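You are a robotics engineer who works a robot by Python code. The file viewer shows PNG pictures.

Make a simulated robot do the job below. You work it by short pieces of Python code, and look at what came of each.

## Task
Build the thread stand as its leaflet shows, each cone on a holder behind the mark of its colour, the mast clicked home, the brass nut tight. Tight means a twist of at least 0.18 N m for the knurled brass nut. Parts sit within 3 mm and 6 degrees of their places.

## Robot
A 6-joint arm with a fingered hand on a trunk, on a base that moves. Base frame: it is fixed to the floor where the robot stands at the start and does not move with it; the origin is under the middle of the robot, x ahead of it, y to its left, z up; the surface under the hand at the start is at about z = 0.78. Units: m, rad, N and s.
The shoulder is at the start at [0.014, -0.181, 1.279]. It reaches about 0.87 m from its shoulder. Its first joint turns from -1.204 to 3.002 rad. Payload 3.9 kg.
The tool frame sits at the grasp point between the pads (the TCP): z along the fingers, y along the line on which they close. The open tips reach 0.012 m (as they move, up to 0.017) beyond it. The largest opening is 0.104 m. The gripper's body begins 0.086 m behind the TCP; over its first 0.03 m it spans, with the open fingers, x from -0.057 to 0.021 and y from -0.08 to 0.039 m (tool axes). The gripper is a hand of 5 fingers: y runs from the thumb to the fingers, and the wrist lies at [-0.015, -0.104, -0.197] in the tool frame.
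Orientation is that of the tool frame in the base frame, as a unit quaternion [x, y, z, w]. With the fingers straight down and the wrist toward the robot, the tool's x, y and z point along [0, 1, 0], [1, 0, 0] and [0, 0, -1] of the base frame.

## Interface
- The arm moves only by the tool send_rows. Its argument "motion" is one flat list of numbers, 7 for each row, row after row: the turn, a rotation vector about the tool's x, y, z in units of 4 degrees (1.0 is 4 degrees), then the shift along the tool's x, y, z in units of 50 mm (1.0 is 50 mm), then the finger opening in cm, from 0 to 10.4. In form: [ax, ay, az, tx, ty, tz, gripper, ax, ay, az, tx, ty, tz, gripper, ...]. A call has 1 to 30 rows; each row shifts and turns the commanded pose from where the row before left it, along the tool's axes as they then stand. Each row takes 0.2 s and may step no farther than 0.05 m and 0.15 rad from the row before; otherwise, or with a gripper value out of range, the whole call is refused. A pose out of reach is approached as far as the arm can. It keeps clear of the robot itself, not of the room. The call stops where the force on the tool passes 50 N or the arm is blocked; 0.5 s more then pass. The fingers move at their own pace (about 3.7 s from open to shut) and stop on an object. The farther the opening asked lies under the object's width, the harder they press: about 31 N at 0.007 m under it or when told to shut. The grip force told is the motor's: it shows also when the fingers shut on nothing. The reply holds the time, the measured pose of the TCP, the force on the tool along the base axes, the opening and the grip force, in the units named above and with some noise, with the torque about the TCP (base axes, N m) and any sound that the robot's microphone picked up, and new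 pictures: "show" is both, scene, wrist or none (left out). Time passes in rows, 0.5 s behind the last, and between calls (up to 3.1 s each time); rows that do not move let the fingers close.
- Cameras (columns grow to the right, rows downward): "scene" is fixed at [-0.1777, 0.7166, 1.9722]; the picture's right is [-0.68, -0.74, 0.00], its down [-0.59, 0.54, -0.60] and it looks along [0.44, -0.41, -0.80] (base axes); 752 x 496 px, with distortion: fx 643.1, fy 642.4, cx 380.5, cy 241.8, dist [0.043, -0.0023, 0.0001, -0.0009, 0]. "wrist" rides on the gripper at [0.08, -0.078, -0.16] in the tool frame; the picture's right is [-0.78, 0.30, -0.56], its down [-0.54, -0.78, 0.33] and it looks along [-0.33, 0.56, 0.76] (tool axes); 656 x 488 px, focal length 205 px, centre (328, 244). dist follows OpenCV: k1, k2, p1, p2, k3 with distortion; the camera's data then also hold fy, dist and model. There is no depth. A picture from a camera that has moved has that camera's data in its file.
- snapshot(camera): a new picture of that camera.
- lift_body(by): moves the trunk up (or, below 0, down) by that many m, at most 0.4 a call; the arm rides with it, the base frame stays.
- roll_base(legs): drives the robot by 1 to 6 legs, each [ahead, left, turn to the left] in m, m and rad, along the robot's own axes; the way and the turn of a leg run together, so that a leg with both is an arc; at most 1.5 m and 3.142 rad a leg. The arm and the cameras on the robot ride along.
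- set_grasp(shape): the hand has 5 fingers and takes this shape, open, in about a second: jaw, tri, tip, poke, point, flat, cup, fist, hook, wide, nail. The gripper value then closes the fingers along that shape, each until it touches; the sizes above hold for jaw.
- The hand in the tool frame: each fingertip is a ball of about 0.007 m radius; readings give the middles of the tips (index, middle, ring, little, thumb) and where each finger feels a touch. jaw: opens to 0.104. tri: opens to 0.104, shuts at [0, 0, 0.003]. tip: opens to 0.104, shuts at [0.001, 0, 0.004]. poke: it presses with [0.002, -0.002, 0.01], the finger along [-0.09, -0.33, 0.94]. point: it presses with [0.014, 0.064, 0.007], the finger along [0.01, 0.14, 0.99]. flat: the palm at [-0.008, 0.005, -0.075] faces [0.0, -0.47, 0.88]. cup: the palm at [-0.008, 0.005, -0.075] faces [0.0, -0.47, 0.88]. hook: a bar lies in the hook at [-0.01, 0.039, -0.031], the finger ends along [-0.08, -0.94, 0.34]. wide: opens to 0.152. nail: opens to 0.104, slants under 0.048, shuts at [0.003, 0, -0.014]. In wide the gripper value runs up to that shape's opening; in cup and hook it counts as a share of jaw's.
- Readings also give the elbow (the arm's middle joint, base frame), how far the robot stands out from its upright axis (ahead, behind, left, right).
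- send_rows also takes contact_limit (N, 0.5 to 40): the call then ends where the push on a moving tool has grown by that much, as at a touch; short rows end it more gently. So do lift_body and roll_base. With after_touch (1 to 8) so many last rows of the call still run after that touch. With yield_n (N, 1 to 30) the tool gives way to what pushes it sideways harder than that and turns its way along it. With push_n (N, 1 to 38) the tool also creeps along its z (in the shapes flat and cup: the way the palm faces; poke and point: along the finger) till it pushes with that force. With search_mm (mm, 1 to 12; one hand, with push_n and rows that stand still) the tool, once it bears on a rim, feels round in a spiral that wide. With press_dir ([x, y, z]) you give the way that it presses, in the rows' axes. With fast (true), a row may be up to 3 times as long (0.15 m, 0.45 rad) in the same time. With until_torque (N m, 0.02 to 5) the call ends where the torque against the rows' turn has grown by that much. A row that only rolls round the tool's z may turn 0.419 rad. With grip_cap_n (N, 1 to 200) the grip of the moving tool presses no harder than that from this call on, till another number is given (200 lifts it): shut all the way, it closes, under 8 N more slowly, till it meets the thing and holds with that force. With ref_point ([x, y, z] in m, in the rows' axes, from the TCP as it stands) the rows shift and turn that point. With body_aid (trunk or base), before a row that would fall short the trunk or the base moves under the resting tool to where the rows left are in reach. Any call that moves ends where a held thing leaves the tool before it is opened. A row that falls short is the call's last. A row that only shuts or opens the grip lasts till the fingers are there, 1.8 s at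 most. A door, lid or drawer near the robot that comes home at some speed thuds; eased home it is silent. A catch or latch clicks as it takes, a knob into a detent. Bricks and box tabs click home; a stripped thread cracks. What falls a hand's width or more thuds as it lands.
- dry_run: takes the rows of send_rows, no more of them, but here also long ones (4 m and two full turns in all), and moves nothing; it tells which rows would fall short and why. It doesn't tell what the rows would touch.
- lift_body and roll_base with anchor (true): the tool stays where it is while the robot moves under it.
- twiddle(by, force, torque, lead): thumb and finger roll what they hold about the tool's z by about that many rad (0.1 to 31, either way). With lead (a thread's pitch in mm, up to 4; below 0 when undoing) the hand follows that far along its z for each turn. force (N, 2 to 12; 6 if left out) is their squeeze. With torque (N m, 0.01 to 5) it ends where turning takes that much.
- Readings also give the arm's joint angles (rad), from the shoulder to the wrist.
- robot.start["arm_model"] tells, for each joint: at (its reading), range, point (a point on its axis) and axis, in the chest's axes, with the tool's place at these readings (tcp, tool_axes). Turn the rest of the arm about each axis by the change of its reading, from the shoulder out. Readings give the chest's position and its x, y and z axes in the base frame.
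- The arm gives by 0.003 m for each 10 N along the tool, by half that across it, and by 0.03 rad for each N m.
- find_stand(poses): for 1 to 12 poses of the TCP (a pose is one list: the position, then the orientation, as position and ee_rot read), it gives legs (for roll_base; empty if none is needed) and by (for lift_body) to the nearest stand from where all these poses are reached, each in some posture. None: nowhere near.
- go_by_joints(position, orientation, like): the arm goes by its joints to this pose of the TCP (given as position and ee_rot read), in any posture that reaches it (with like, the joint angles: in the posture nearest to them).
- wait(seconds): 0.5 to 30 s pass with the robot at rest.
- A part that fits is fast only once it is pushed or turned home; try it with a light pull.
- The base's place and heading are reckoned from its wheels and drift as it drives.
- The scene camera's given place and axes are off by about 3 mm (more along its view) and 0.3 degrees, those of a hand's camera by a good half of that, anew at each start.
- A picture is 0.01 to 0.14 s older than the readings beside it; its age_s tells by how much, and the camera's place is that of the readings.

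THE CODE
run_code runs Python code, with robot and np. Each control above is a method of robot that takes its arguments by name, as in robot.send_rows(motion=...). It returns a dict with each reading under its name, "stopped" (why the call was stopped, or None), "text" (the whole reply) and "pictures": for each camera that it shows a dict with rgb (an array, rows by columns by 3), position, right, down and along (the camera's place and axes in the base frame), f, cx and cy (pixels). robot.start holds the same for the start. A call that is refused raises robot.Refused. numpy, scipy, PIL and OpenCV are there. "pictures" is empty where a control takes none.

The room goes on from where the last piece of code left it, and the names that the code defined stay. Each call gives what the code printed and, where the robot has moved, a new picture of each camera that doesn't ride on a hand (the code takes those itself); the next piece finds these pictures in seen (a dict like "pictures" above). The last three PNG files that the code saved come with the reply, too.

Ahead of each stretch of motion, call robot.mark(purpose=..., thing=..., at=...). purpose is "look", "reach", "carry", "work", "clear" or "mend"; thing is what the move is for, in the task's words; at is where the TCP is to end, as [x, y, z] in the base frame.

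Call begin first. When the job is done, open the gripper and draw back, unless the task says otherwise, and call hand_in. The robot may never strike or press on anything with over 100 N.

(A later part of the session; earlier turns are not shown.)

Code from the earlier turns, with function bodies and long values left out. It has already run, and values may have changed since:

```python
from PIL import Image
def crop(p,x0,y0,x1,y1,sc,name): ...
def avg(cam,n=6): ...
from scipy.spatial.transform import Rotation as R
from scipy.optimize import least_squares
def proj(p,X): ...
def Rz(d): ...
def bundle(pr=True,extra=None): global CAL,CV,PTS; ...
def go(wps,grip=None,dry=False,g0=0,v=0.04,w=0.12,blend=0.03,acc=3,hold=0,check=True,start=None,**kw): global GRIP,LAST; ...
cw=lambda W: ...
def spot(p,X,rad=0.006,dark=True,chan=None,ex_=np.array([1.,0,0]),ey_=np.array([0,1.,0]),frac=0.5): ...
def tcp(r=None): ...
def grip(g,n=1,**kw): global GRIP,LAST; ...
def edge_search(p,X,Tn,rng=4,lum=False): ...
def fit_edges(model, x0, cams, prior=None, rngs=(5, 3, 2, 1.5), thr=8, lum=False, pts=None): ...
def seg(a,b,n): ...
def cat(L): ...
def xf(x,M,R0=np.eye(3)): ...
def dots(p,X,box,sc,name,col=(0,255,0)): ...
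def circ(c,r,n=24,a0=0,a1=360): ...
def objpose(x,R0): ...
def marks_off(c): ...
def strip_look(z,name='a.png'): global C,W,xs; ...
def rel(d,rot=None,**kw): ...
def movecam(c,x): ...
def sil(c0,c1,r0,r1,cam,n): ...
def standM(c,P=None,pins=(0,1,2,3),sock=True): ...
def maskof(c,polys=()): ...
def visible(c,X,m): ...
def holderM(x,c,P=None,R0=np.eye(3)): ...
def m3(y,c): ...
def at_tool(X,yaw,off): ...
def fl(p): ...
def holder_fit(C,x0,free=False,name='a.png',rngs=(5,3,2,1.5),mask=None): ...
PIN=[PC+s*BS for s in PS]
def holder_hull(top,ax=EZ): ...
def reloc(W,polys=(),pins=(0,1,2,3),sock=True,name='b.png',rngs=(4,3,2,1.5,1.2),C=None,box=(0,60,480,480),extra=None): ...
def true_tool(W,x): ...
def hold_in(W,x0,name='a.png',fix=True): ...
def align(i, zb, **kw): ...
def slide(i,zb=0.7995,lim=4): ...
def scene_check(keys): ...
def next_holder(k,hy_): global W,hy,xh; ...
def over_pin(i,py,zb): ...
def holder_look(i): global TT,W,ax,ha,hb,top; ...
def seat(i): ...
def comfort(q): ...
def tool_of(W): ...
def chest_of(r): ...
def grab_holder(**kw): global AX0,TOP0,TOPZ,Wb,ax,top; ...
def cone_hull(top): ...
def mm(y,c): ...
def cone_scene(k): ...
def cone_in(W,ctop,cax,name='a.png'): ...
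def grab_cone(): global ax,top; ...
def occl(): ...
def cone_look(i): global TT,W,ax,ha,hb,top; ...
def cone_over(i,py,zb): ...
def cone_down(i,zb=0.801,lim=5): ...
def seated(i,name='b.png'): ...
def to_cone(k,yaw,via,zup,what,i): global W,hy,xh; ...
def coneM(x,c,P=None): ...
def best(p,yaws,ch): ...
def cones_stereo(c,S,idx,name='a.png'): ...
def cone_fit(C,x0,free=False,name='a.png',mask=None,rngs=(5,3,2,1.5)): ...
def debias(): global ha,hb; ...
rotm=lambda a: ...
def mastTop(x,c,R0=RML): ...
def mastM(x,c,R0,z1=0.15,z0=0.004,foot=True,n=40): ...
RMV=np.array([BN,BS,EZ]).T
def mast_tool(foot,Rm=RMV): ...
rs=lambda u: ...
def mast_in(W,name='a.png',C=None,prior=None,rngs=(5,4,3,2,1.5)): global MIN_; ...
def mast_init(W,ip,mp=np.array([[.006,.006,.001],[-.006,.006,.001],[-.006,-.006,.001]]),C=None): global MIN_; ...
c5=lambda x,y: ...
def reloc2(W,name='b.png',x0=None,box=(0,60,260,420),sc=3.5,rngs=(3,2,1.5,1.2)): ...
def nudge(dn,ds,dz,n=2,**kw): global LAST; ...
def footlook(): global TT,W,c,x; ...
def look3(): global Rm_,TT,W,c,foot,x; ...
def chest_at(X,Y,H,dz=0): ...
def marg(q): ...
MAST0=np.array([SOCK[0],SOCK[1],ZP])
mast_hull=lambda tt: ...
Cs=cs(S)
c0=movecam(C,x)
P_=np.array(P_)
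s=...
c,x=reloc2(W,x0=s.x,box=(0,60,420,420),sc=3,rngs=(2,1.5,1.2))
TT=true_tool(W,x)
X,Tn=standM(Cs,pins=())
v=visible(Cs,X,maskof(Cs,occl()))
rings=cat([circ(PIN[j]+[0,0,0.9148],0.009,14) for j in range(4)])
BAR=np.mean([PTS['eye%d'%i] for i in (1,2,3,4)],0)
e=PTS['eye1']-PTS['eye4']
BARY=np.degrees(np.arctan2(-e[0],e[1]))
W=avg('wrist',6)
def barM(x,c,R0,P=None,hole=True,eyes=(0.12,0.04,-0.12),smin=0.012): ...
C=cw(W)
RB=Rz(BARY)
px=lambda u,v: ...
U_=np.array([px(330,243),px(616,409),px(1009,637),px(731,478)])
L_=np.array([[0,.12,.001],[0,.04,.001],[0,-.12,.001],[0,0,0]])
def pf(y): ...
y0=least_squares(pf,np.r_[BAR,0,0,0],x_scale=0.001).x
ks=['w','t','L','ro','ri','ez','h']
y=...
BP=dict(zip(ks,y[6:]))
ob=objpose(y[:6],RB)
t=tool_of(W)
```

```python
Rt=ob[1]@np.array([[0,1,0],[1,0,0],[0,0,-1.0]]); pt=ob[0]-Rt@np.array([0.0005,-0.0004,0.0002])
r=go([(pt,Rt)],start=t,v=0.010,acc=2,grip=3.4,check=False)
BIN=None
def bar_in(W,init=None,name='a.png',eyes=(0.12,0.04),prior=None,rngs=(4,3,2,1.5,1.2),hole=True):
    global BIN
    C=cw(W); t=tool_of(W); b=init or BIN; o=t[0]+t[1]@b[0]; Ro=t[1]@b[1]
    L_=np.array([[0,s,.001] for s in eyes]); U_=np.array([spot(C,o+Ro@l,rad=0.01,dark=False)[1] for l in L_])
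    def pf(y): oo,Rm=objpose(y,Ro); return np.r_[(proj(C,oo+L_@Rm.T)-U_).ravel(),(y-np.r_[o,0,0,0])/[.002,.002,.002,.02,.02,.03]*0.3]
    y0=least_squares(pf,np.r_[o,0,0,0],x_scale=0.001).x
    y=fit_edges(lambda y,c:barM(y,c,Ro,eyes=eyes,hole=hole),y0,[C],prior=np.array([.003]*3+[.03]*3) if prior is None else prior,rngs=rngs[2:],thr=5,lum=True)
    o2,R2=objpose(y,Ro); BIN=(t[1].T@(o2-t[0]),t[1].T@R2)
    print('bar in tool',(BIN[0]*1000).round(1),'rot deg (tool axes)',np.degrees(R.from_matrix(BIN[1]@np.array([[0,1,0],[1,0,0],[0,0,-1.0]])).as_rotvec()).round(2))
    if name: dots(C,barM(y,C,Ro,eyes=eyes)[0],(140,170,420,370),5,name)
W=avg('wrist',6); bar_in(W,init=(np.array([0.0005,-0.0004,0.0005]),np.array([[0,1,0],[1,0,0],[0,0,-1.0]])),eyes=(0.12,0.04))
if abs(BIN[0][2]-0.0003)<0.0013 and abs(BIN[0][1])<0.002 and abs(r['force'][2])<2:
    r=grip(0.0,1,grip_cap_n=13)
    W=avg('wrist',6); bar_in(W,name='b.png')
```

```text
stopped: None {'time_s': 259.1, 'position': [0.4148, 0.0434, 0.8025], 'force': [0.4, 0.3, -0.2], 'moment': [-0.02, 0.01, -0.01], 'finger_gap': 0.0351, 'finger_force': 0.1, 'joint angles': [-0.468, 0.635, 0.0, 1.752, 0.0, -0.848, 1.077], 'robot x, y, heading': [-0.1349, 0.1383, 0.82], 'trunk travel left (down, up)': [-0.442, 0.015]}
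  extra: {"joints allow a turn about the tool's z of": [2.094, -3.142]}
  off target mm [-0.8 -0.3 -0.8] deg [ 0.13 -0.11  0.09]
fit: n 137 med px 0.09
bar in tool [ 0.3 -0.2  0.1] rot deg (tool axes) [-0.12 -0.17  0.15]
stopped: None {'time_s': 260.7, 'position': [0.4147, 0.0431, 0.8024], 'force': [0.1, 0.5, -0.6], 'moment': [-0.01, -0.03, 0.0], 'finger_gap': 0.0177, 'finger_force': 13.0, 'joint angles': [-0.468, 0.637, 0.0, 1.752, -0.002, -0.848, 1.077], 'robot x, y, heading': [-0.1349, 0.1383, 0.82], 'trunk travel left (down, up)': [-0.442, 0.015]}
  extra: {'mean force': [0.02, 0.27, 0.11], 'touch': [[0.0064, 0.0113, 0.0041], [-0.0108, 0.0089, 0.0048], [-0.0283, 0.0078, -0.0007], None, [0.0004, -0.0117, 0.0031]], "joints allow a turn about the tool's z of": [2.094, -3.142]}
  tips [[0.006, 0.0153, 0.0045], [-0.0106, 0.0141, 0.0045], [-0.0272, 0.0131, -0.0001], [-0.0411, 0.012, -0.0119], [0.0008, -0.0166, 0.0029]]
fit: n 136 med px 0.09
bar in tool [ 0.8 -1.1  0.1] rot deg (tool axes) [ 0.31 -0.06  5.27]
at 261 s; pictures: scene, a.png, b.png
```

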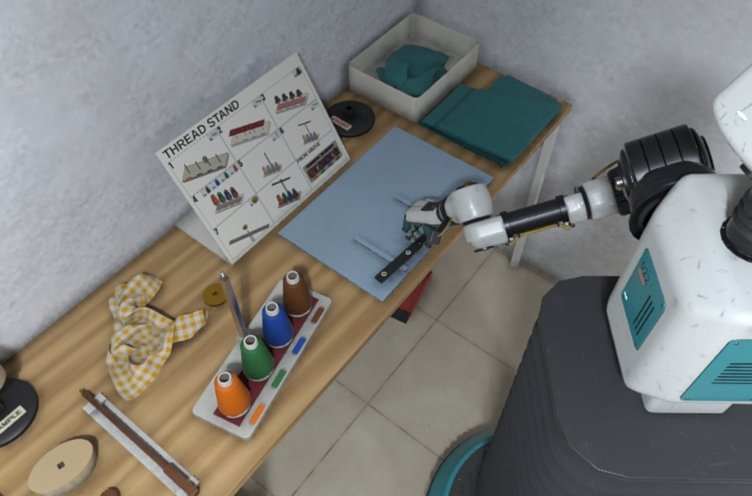

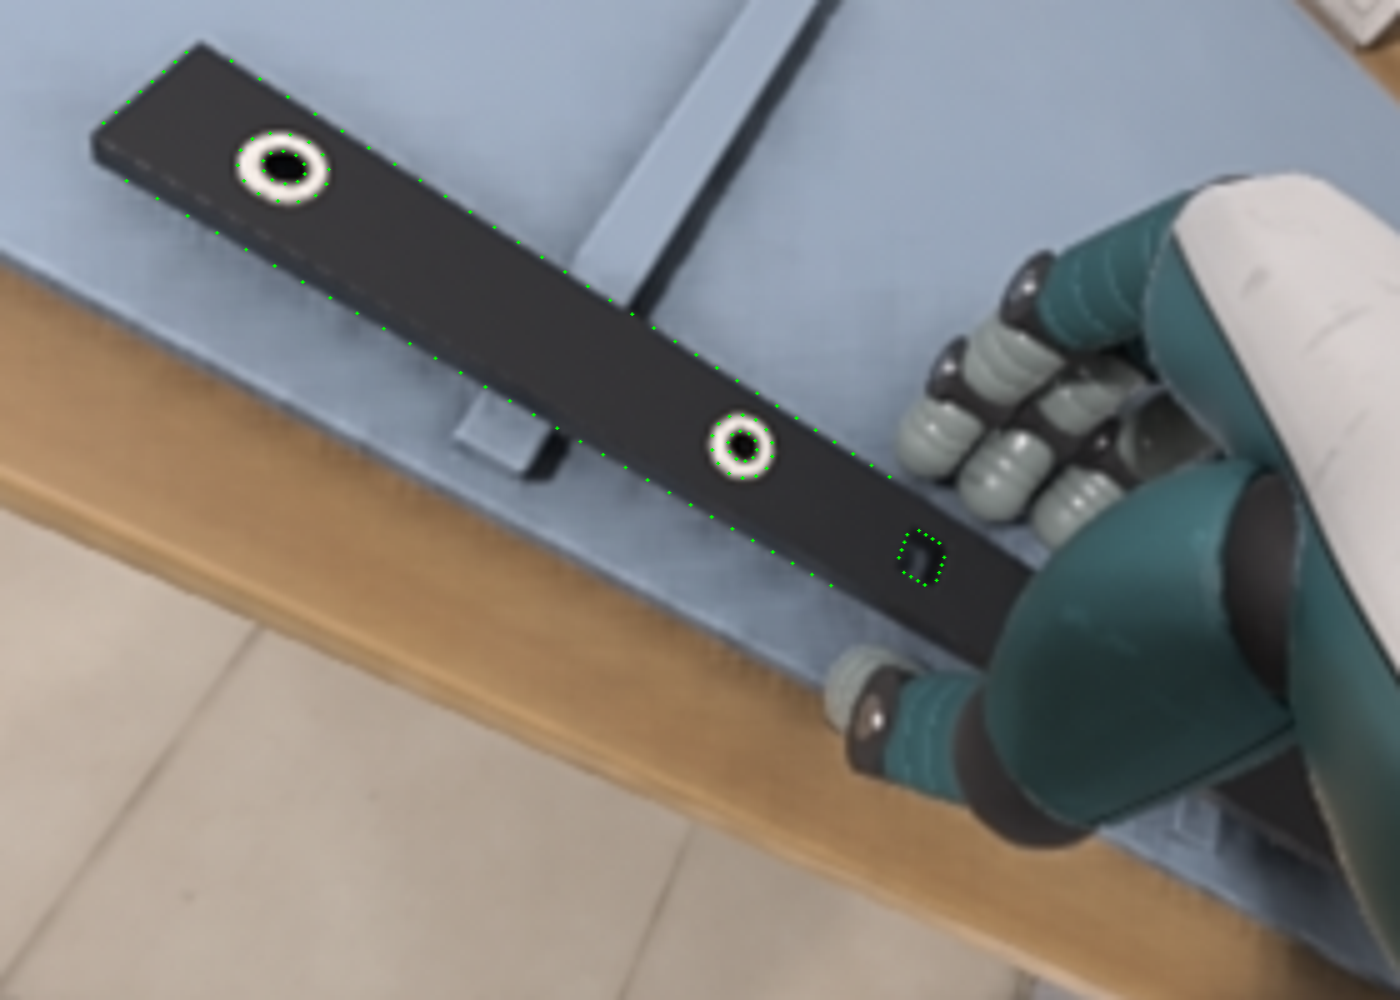

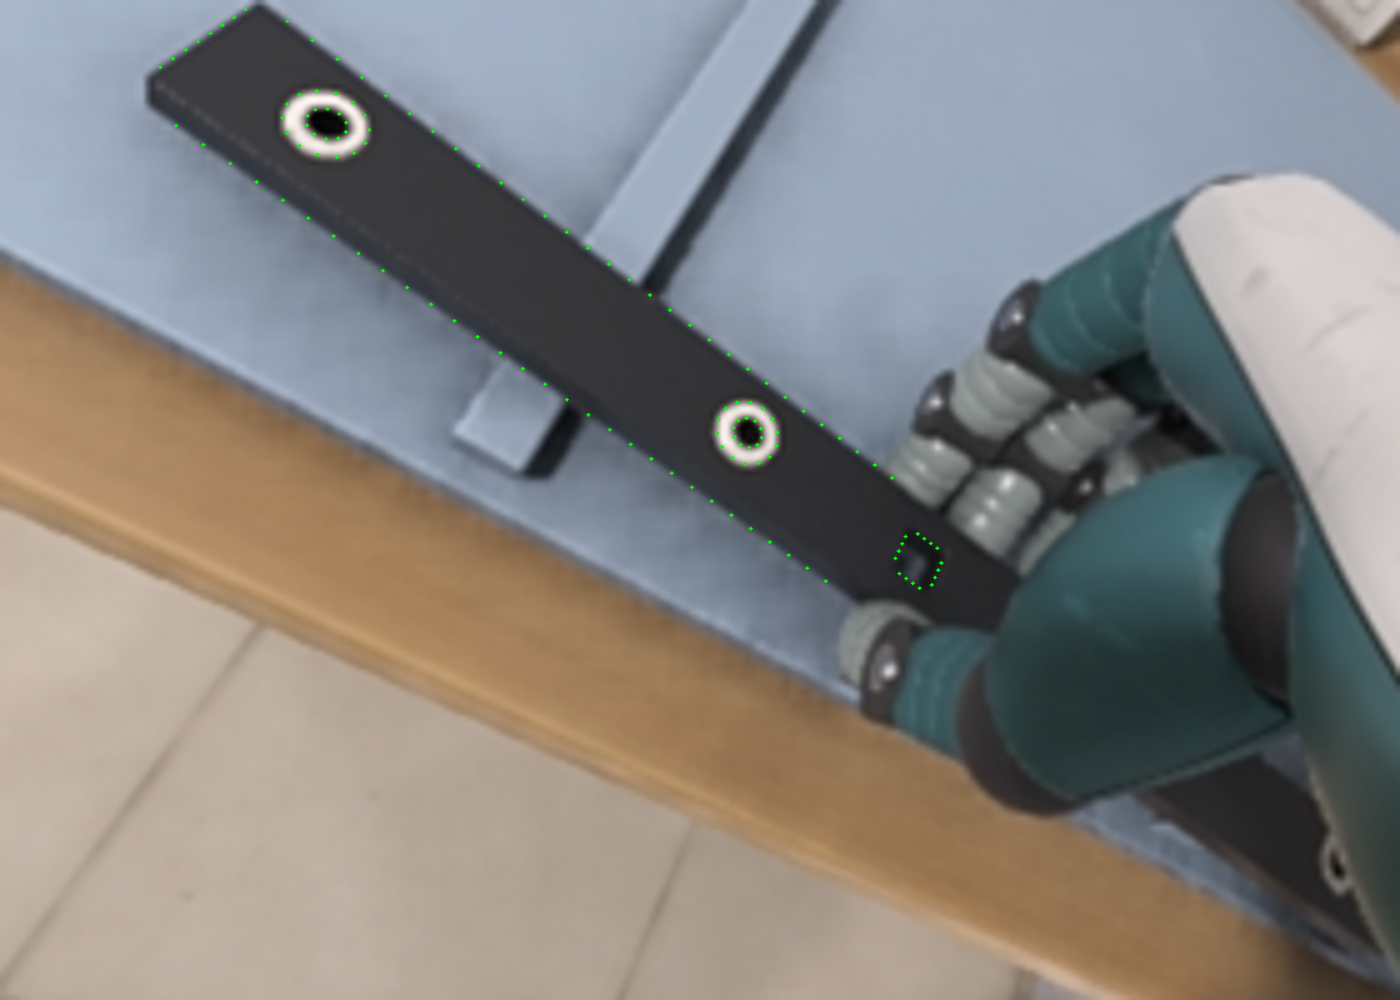

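```python
def bar_tool(o,Rm=RMV): Rt=Rm@BIN[1].T; return np.array(o)-Rt@BIN[0],Rt
TOP=MAST0+[0,0,0.246]
robot.mark(purpose='carry',thing='guide bar',at=[float(v) for v in bar_tool(TOP)[0]])
p0,R0=tcp(); ph,Rh=bar_tool(TOP+[0,0,0.052])
r=go([(p0+[0,0,0.055],R0),(np.array([0.445,0.11,0.95]),12),(np.array([0.478,0.30,1.105]),22),(ph,Rh)],start=(p0,R0),v=0.035,blend=0.06)
W=avg('wrist',6); bar_in(W,name='b.png'); Image.fromarray(W['rgb']).resize((1312,976),Image.BICUBIC).save('a.png')
```

```text
rows 21 err 0.0001 min [-0.56 -0.11  0.    1.14 -0.31 -1.77  0.3 ] max [ 0.92  0.91  0.    2.08  0.26 -0.85  1.24] dq 0.14 end [ 0.92 -0.11  0.    1.14 -0.31 -1.45  0.35]
stopped: None {'time_s': 266.0, 'position': [0.4778, 0.4857, 1.0888], 'force': [0.0, -0.6, -0.4], 'moment': [0.01, 0.01, -0.01], 'finger_gap': 0.0171, 'finger_force': 12.5, 'joint angles': [0.904, -0.108, 0.0, 1.152, -0.312, -1.447, 0.349], 'robot x, y, heading': [-0.1349, 0.1383, 0.82], 'trunk travel left (down, up)': [-0.442, 0.015]}
  extra: {'touch': [[0.0062, 0.0097, 0.0042], [-0.0099, 0.0089, 0.0041], [-0.0273, 0.0073, -0.0011], None, [-0.0002, -0.0121, 0.003]], "joints allow a turn about the tool's z of": [1.047, -1.396]}
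  off target mm [ 0.9  2.4 -3.6] deg [-0. -0. -0.]
fit: n 135 med px 0.10
bar in tool [ 0.8 -1.4  0.6] rot deg (tool axes) [-0.68 -0.56  5.27]
at 266 s; pictures: scene, b.png, a.png
```

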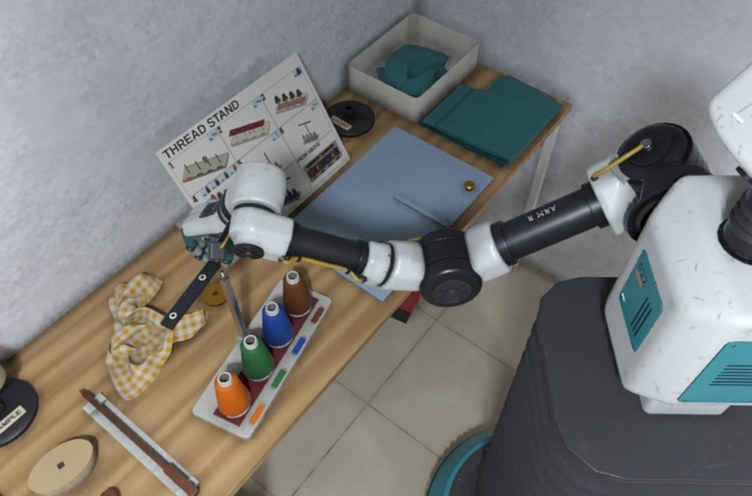

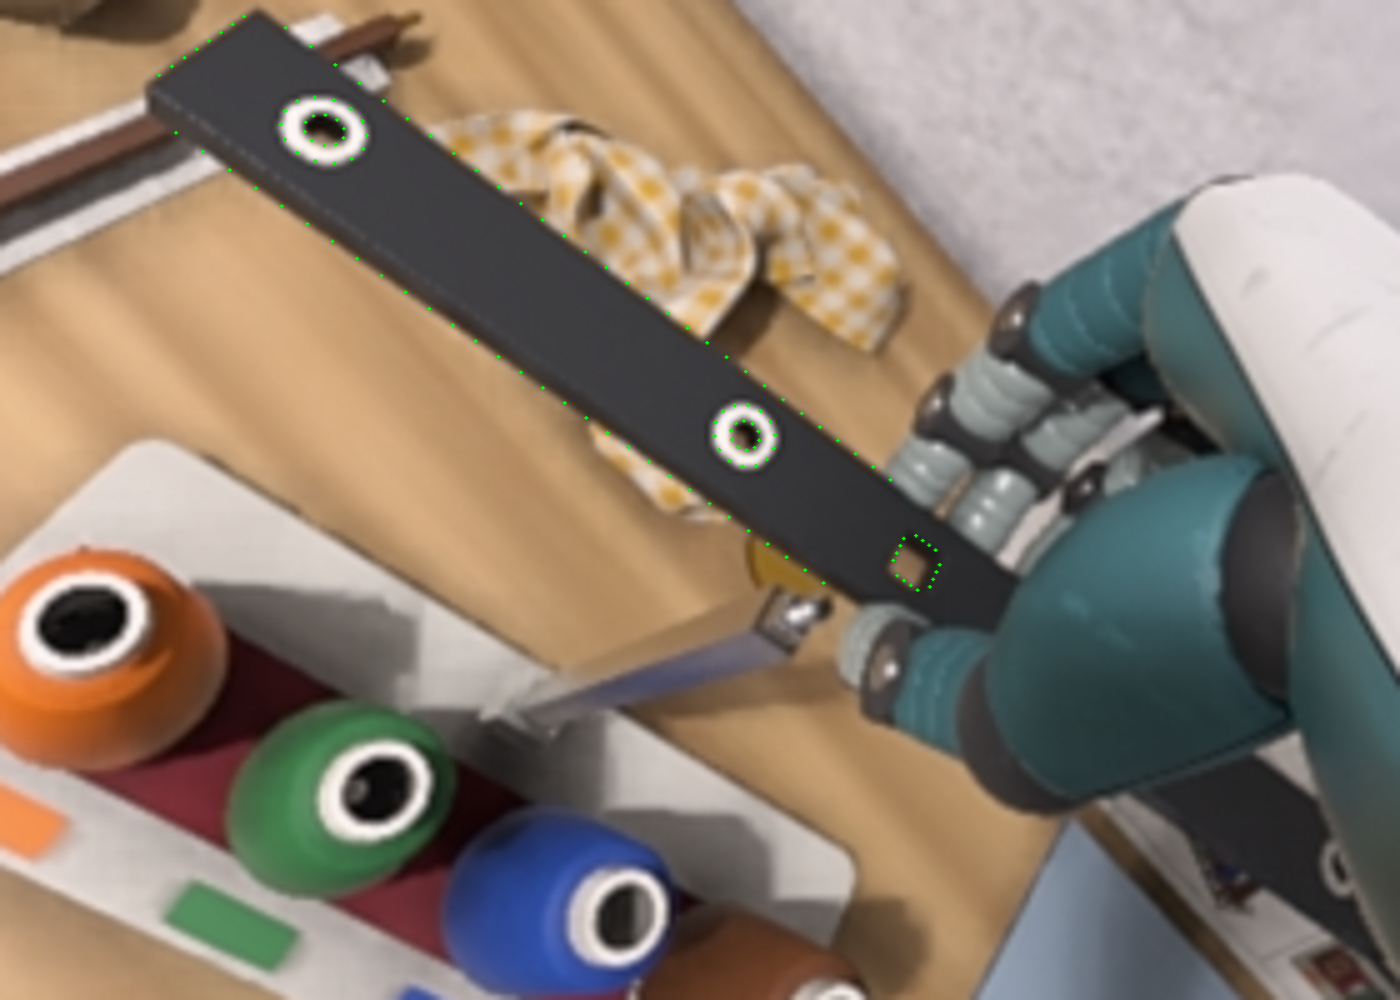

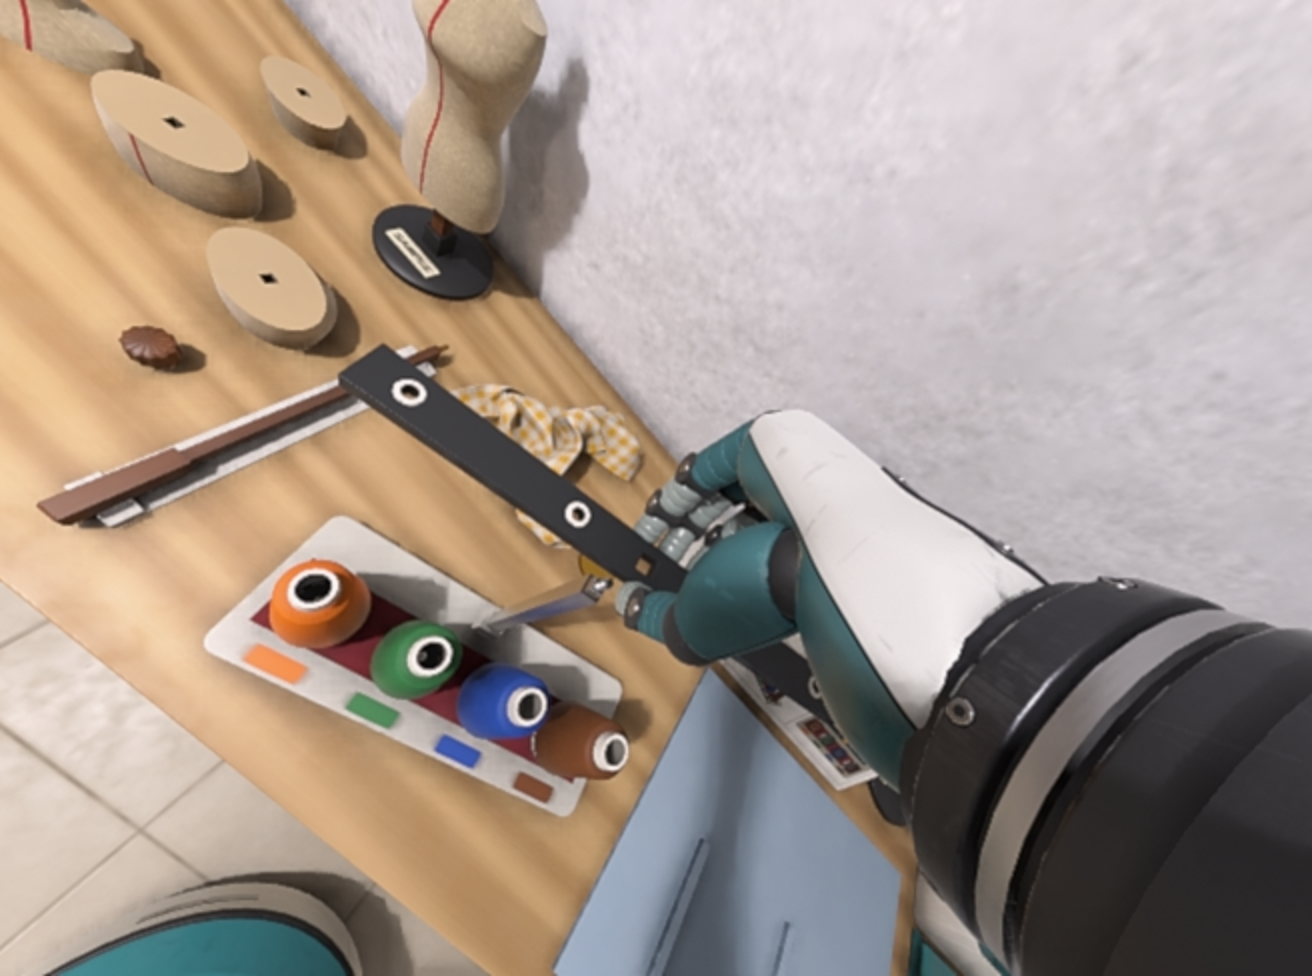

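```python
def mastTopM(c,off=np.zeros(3)):
    h=0.006; L=[seg([a*h,b*h,0.17],[a*h,b*h,0.235],14) for a,b in ((1,1),(-1,1),(-1,-1))]
    L+=[seg([-0.004,h,0.2395],[0.004,h,0.2395],6),seg([-h,-0.004,0.2395],[-h,0.004,0.2395],6)]
    return xf(np.r_[MAST0+off,0,0,0],cat(L),RMV)
def reloc3(W,x0=None,name='b.png',polys=(),usemast=True,rngs=(2,1.5,1.2),extra=None,box=(90,240,340,420),sc=5):
    C=cw(W); x=np.zeros(6) if x0 is None else np.array(x0)
    c=movecam(C,x); P_=np.array([PIN[j]+[0,0,0.9148] for j in range(4)]); m=maskof(c,list(polys)) if len(polys) else None
    if m is not None: P_=P_[visible(c,P_,m)]
    U_=np.array([spot(c,p,rad=0.018,dark=False,chan=(0.2,0.5,0.3))[1] for p in P_])
    pr=np.array([.004,.004,.002,.003,.003,.006])
    x=least_squares(lambda y:np.r_[(proj(movecam(C,y),P_)-U_).ravel(),y/pr*0.4],x,x_scale=0.001).x
    for rg in rngs:
        c=movecam(C,x)
        m=maskof(c,occl()+[mast_hull(None)]+list(polys)); X,Tn=standM(c,pins=(),sock=False); v=visible(c,X,m)
        rings=cat([circ(PIN[j]+[0,0,0.9148],0.009,14) for j in range(4)]); L=[(X[v],Tn[v]),rings]; w=[np.ones(v.sum()),0.3*np.ones(len(rings[0]))]
        if usemast: M=mastTopM(c); L.append(M); w.append(np.ones(len(M[0])))
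        if extra: M=extra(c); L.append(M); w.append(np.ones(len(M[0])))
        X,Tn=cat(L); w=np.concatenate(w)
        e,n,st=edge_search(c,X,Tn,rng=rg,lum=True)
        f=lambda y:np.r_[((proj(movecam(C,y),X)-e)*n).sum(1)*(st>5)*w,np.tile(y/pr*0.1,16)]
        x=least_squares(f,x,loss='soft_l1',f_scale=0.3,x_scale=0.001).x
    c=movecam(C,x); print('reloc mm/mrad',(x*1000).round(1),'n',(st>5).sum())
    if name: dots(c,X[st>5],box,sc,name)
    return c,x
def bar_hull(W):
    t=tool_of(W); return np.array([t[0]+t[1]@(BIN[0]+BIN[1]@np.array([a*.013,b*.142,z])) for a in (-1,1) for b in (-1,1) for z in (0,-.007)])
def bar_err(TT):
    o=TT[0]+TT[1]@BIN[0]; Rm=TT[1]@BIN[1]
    print('bar - place',(RMV.T@(o-TOP)*1000).round(1),'rot',np.degrees(RMV.T@R.from_matrix(Rm@RMV.T).as_rotvec()).round(2)); return o,Rm
W=avg('wrist',10)
for um in (False,True):
    c,x=reloc3(W,polys=[bar_hull(W)],usemast=um); TT=true_tool(W,x); bar_err(TT)
P=[mastTopM(c)[0]]
for h,z in ((0.006,0.24),(0.004,0.246)):
    Q=[MAST0+RMV@np.array([a*h,b*h,z]) for a,b in ((1,1),(-1,1),(-1,-1),(1,-1),(1,1))]; P+=[np.linspace(Q[i],Q[i+1],6) for i in range(4)]
P.append(circ(MAST0+[0,0,0.258],0.0025,10)[0])
dots(c,np.vstack(P),(280,280,320,310),25,'a.png'); crop(W,280,280,320,310,25,'c.png')
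```

```text
reloc mm/mrad [ 1.  -0.9 -1.2 -3.2 -1.6 -0.8] n 158
bar - place [ 2.1 -0.  46.9] rot [-0.66 -1.03 -0.05]
reloc mm/mrad [ 2.   0.7 -1.2 -6.6  0.6 -0.6] n 197
bar - place [ 3.1  0.7 46.9] rot [-0.79 -0.83 -0.03]
at 266 s; pictures: b.png, a.png, c.png
```

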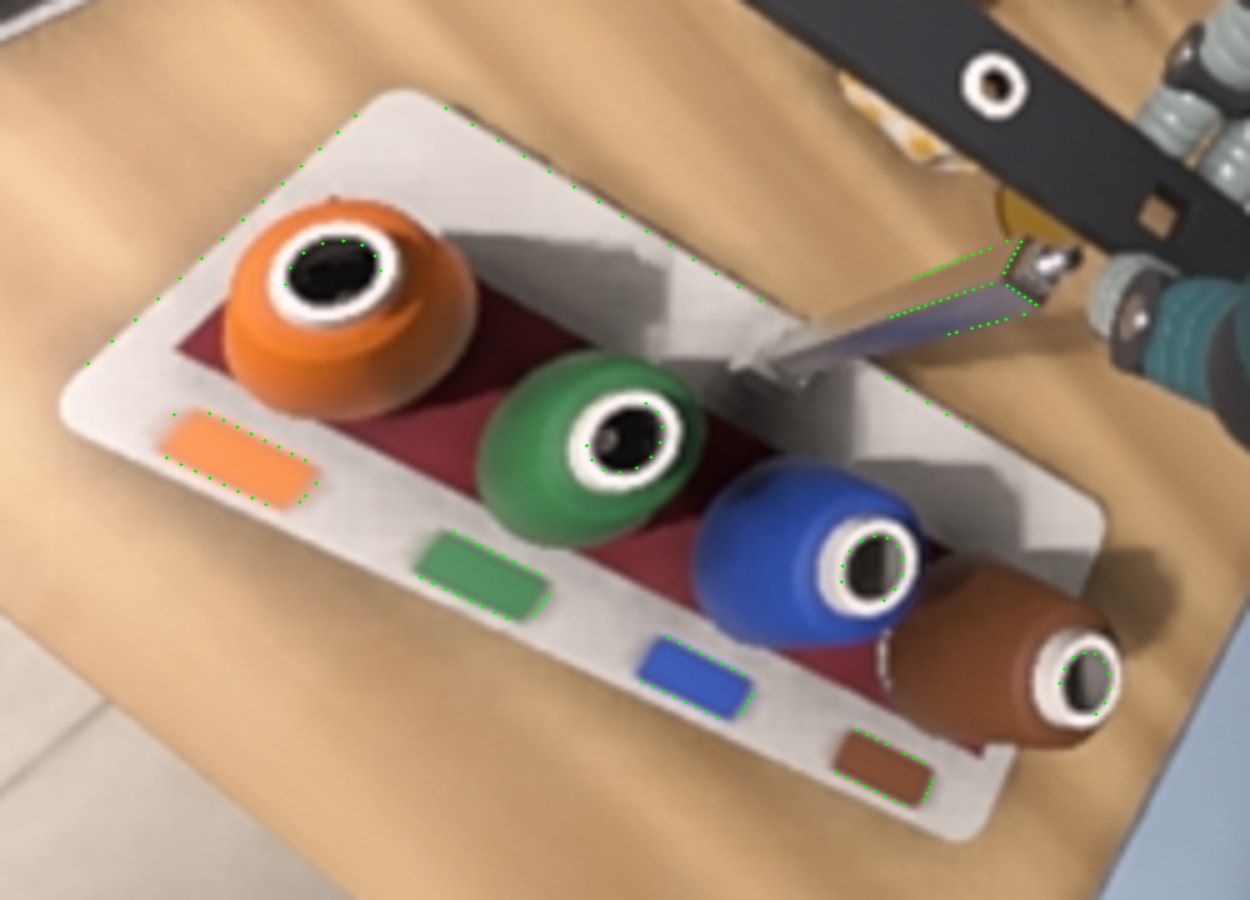

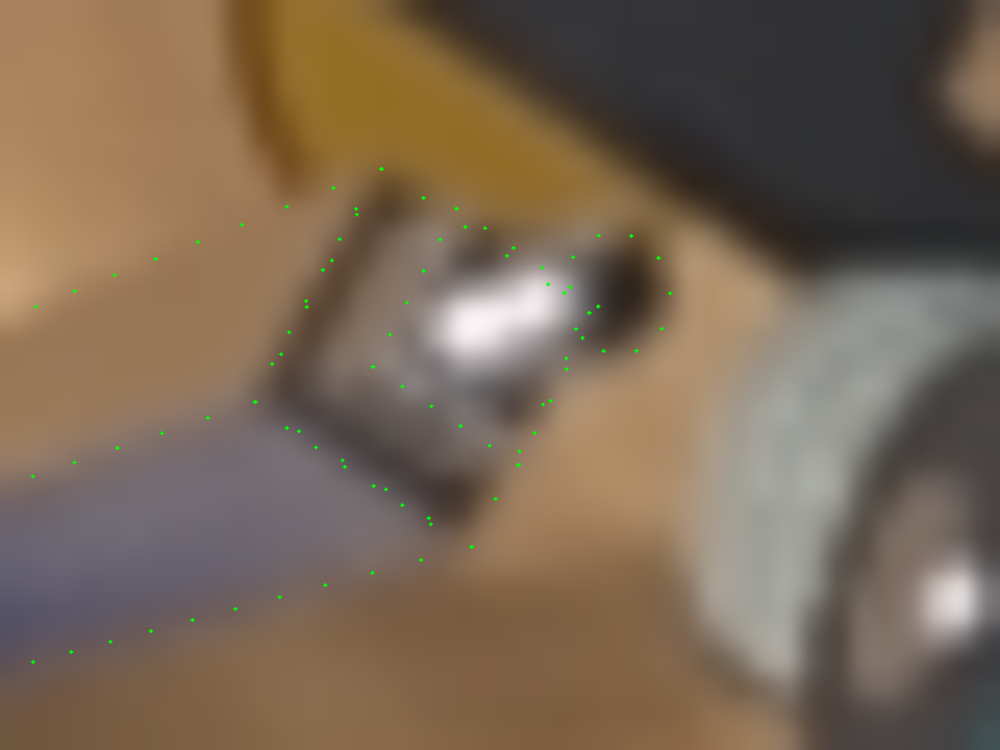

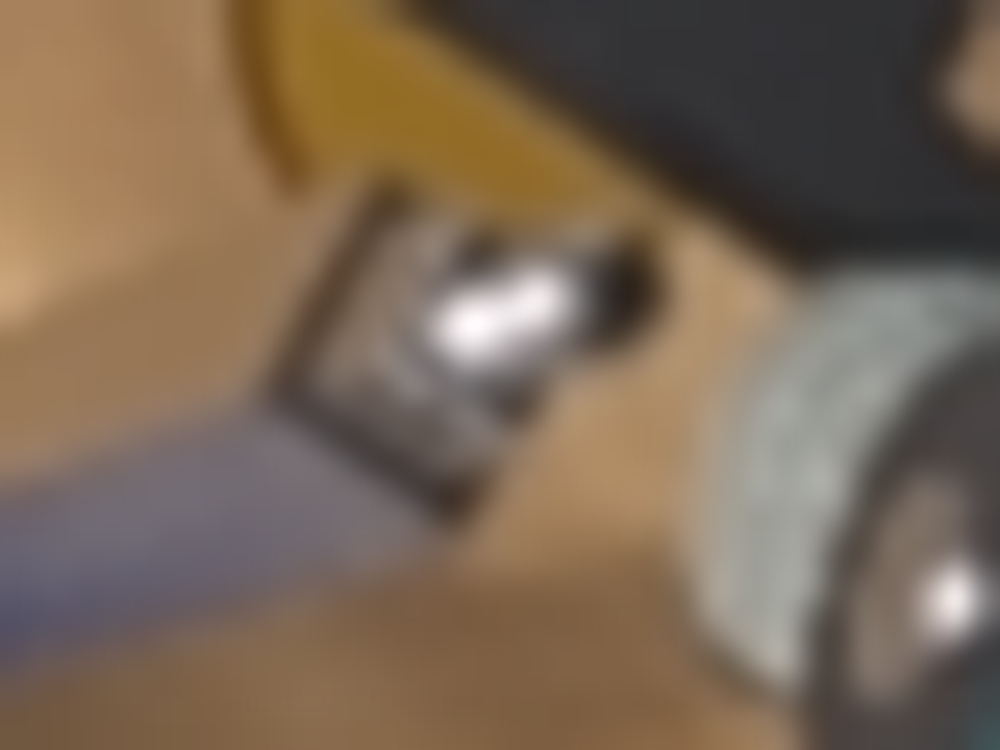

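```python
WM1=c
r=go([bar_tool(TOP+[0,0,0.0205])],start=TT,v=0.008,acc=2,check=False,hold=1)
def barlook():
    global W,c,x,TT
    W=avg('wrist',10); bar_in(W,name=None,hole=False,prior=np.array([.0005]*3+[.01]*3))
    c,x=reloc3(W,x0=x,polys=[bar_hull(W)],usemast=False,extra=lambda c:xf(np.r_[MAST0,0,0,0],cat([seg([a*.006,b*.006,0.17],[a*.006,b*.006,0.222],16) for a,b in ((1,1),(-1,1),(-1,-1))]),RMV),name=None); TT=true_tool(W,x); bar_err(TT)
    P=[mastTopM(c)[0]]
    for h,z in ((0.004,0.246),):
        Q=[MAST0+RMV@np.array([a*h,b*h,z]) for a,b in ((1,1),(-1,1),(-1,-1),(1,-1),(1,1))]; P+=[np.linspace(Q[i],Q[i+1],6) for i in range(4)]
    P.append(circ(MAST0+[0,0,0.258],0.0025,10)[0])
    dots(c,np.vstack(P),(290,265,340,305),20,'a.png'); crop(W,290,265,340,305,20,'c.png')
barlook()
```

```text
stopped: None {'time_s': 267.6, 'position': [0.4746, 0.4835, 1.0623], 'force': [-0.3, 0.4, -0.9], 'moment': [-0.02, -0.04, -0.01], 'finger_gap': 0.0172, 'finger_force': 13.0, 'joint angles': [0.869, -0.101, 0.0, 1.14, -0.291, -1.412, 0.363], 'robot x, y, heading': [-0.1349, 0.1383, 0.82], 'trunk travel left (down, up)': [-0.442, 0.015]}
  extra: {'touch': [[0.0081, 0.0097, 0.0028], [-0.0109, 0.0094, 0.0037], [-0.0273, 0.0085, 0.0012], None, [-0.0005, -0.0124, 0.0029]], "joints allow a turn about the tool's z of": [1.047, -1.396]}
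  off target mm [-0.  -0.3  1.8] deg [0.25 0.12 0.06]
fit: n 120 med px 0.11
bar in tool [ 0.7 -2.3 -0.9] rot deg (tool axes) [-0.81  0.84  3.89]
reloc mm/mrad [-0.2  2.1 -1.  -7.5 -0.2 -0.7] n 187
bar - place [-0.8  0.4 23.1] rot [1.28 0.1  1.38]
at 268 s; pictures: scene, a.png, c.png
```

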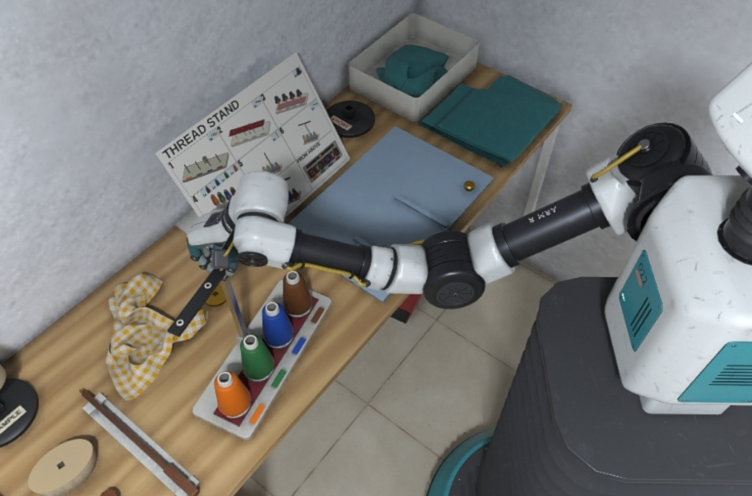

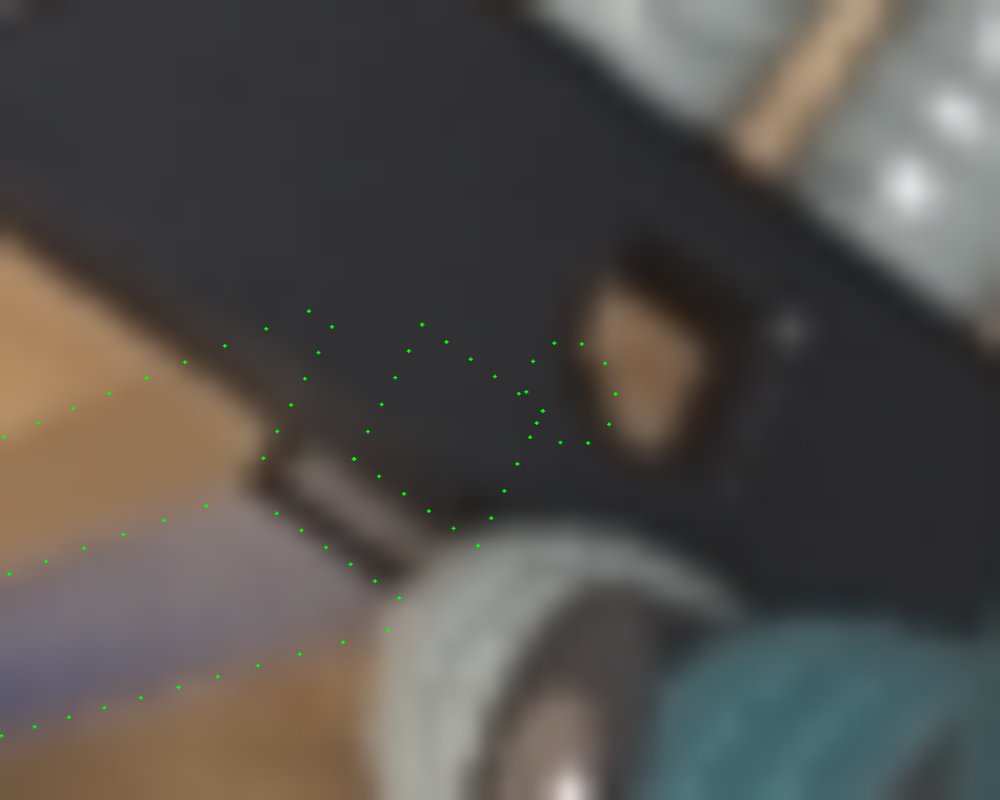

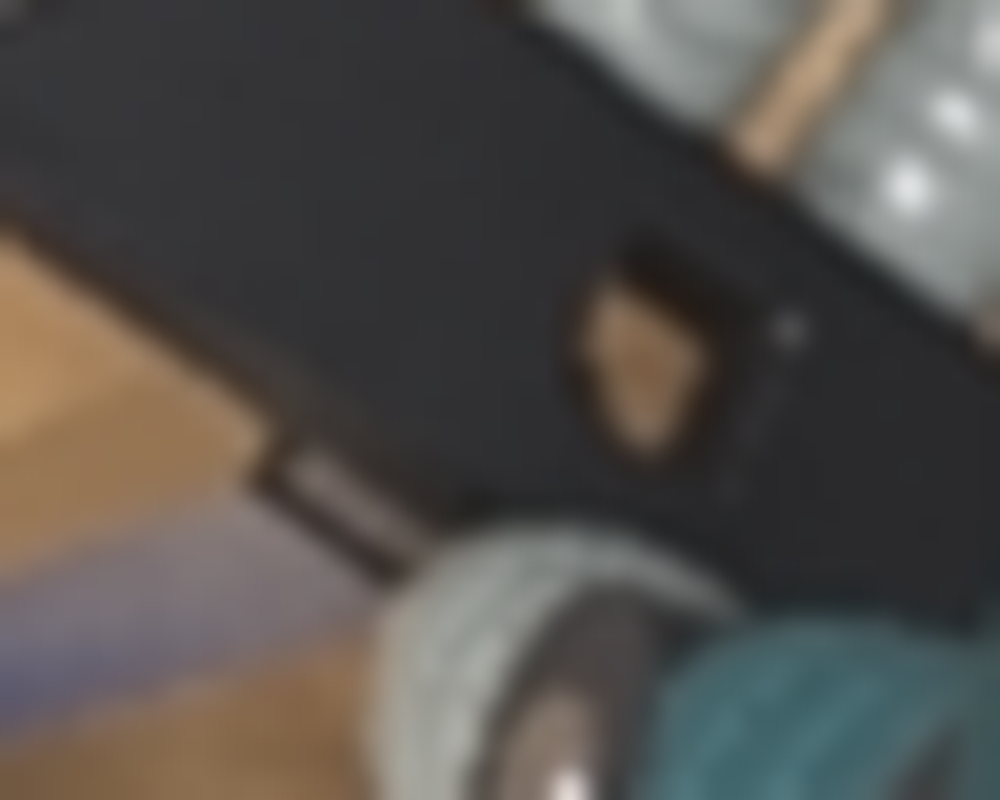

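```python
bar_in(W,name=None,hole=True,prior=np.array([.001]*3+[.01]*3)); bar_err(TT)
r=go([bar_tool(TOP+[0,0,0.019]),bar_tool(TOP+[0,0,-0.002])],start=TT,v=0.002,w=0.02,acc=1,blend=0.002,check=False,contact_limit=3)
barlook()
```

```text
fit: n 135 med px 0.10
bar in tool [ 0.6 -1.7  0.2] rot deg (tool axes) [-0.95  1.42  3.59]
bar - place [-0.2  0.3 21.9] rot [ 1.88 -0.02  1.68]
stopped: stopped in row 14: the force on the tool changed by as much as was asked; the commanded pose now lies on the row's line, as far along as the tool got {'time_s': 270.8, 'position': [0.4763, 0.4839, 1.0427], 'force': [-0.9, -0.1, 0.8], 'moment': [-0.02, 0.02, -0.01], 'finger_gap': 0.0175, 'finger_force': 13.4, 'joint angles': [0.855, -0.115, 0.0, 1.086, -0.353, -1.367, 0.405], 'robot x, y, heading': [-0.1349, 0.1383, 0.82], 'trunk travel left (down, up)': [-0.442, 0.015]}
  extra: {'touch': [[0.0073, 0.0098, 0.0027], [-0.0107, 0.0087, 0.0038], [-0.0276, 0.007, 0.0], None, [-0.0003, -0.0117, 0.0035]], "joints allow a turn about the tool's z of": [0.873, -1.396], 'stopped in row 14': "the force on the tool changed by as much as was asked; the commanded pose now lies on the row's line, as far along as the tool got"}
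  off target mm [-1.1 -2.1  4. ] deg [ 0.47 -0.14 -0.13]
fit: n 119 med px 0.10
bar in tool [ 0.9 -1.4  0.7] rot deg (tool axes) [-0.8   1.54  5.64]
reloc mm/mrad [ 0.8  3.3 -0.5 -5.8 -1.3 -1. ] n 184
bar - place [0.2 0.5 1.4] rot [ 0.15 -0.12 -2.24]
at 271 s; pictures: scene, a.png, c.png
```

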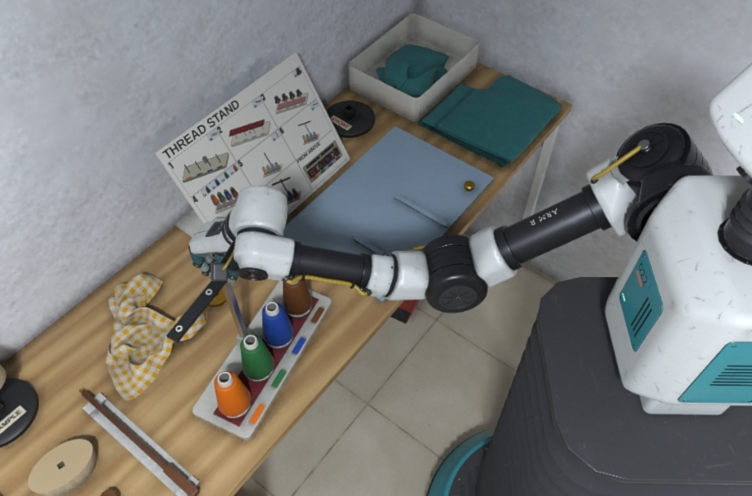

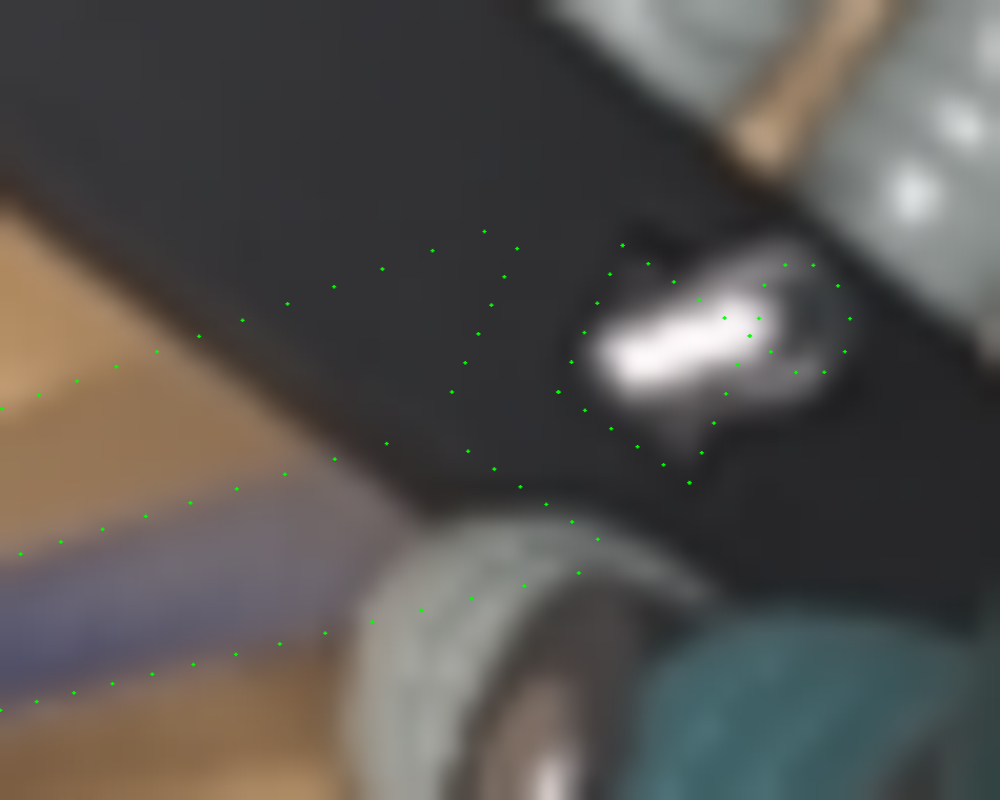

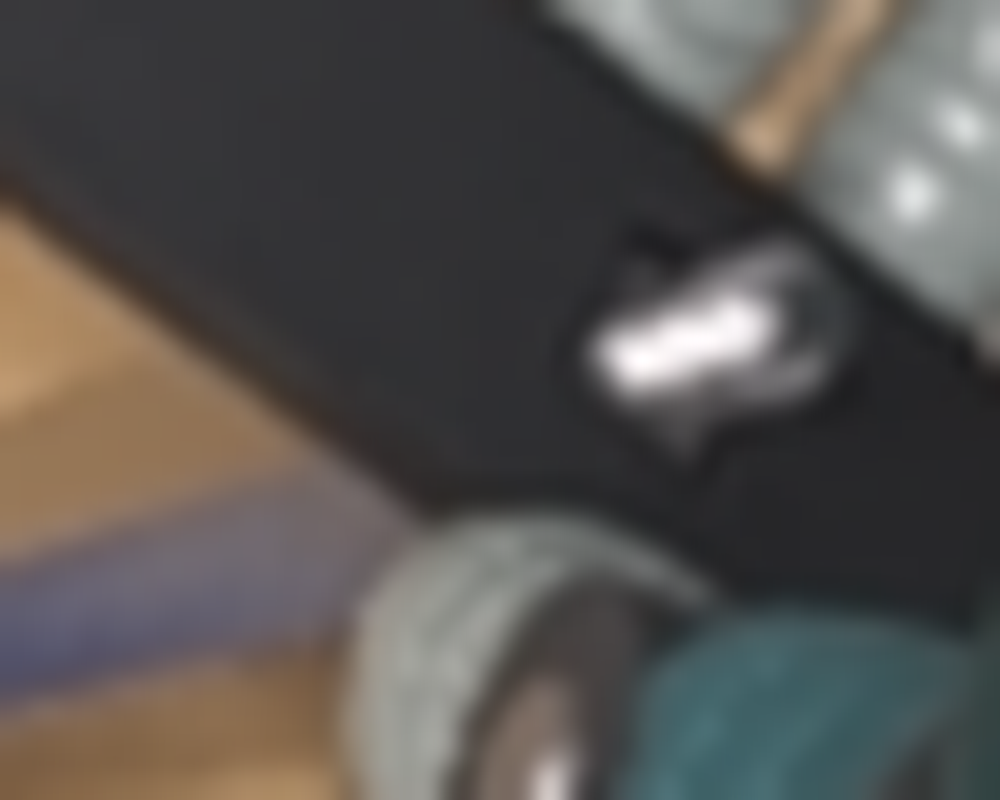

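```python
o,Rm=bar_err(TT)
r=go([bar_tool(o+[0,0,-0.002])],start=TT,v=0.001,w=0.015,acc=0,check=False,hold=3)
barlook()
```

```text
bar - place [0.2 0.5 1.4] rot [ 0.15 -0.12 -2.24]
stopped: None {'time_s': 272.1, 'position': [0.4759, 0.4835, 1.0424], 'force': [-0.4, 0.1, 1.7], 'moment': [0.02, 0.0, 0.0], 'finger_gap': 0.0182, 'finger_force': 13.0, 'joint angles': [0.857, -0.106, 0.0, 1.093, -0.316, -1.37, 0.356], 'robot x, y, heading': [-0.1349, 0.1383, 0.82], 'trunk travel left (down, up)': [-0.442, 0.015]}
  extra: {'mean force': [-0.25, 0.25, 1.83], 'touch': [[0.0077, 0.0111, 0.0026], [-0.0107, 0.0094, 0.0044], [-0.0279, 0.0073, 0.0006], None, [-0.0003, -0.0119, 0.0034]], "joints allow a turn about the tool's z of": [0.873, -1.396]}
  off target mm [-2.3 -1.5  0.6] deg [0.27 0.55 0.36]
fit: n 118 med px 0.10
bar in tool [ 0.8 -1.3  0.4] rot deg (tool axes) [-0.66  1.62  5.84]
reloc mm/mrad [ 1.8  2.3  0.5 -6.9 -1.7 -1.3] n 188
bar - place [-0.1  0.3  1.2] rot [0.12 0.6  0.08]
at 272 s; pictures: scene, a.png, c.png
```

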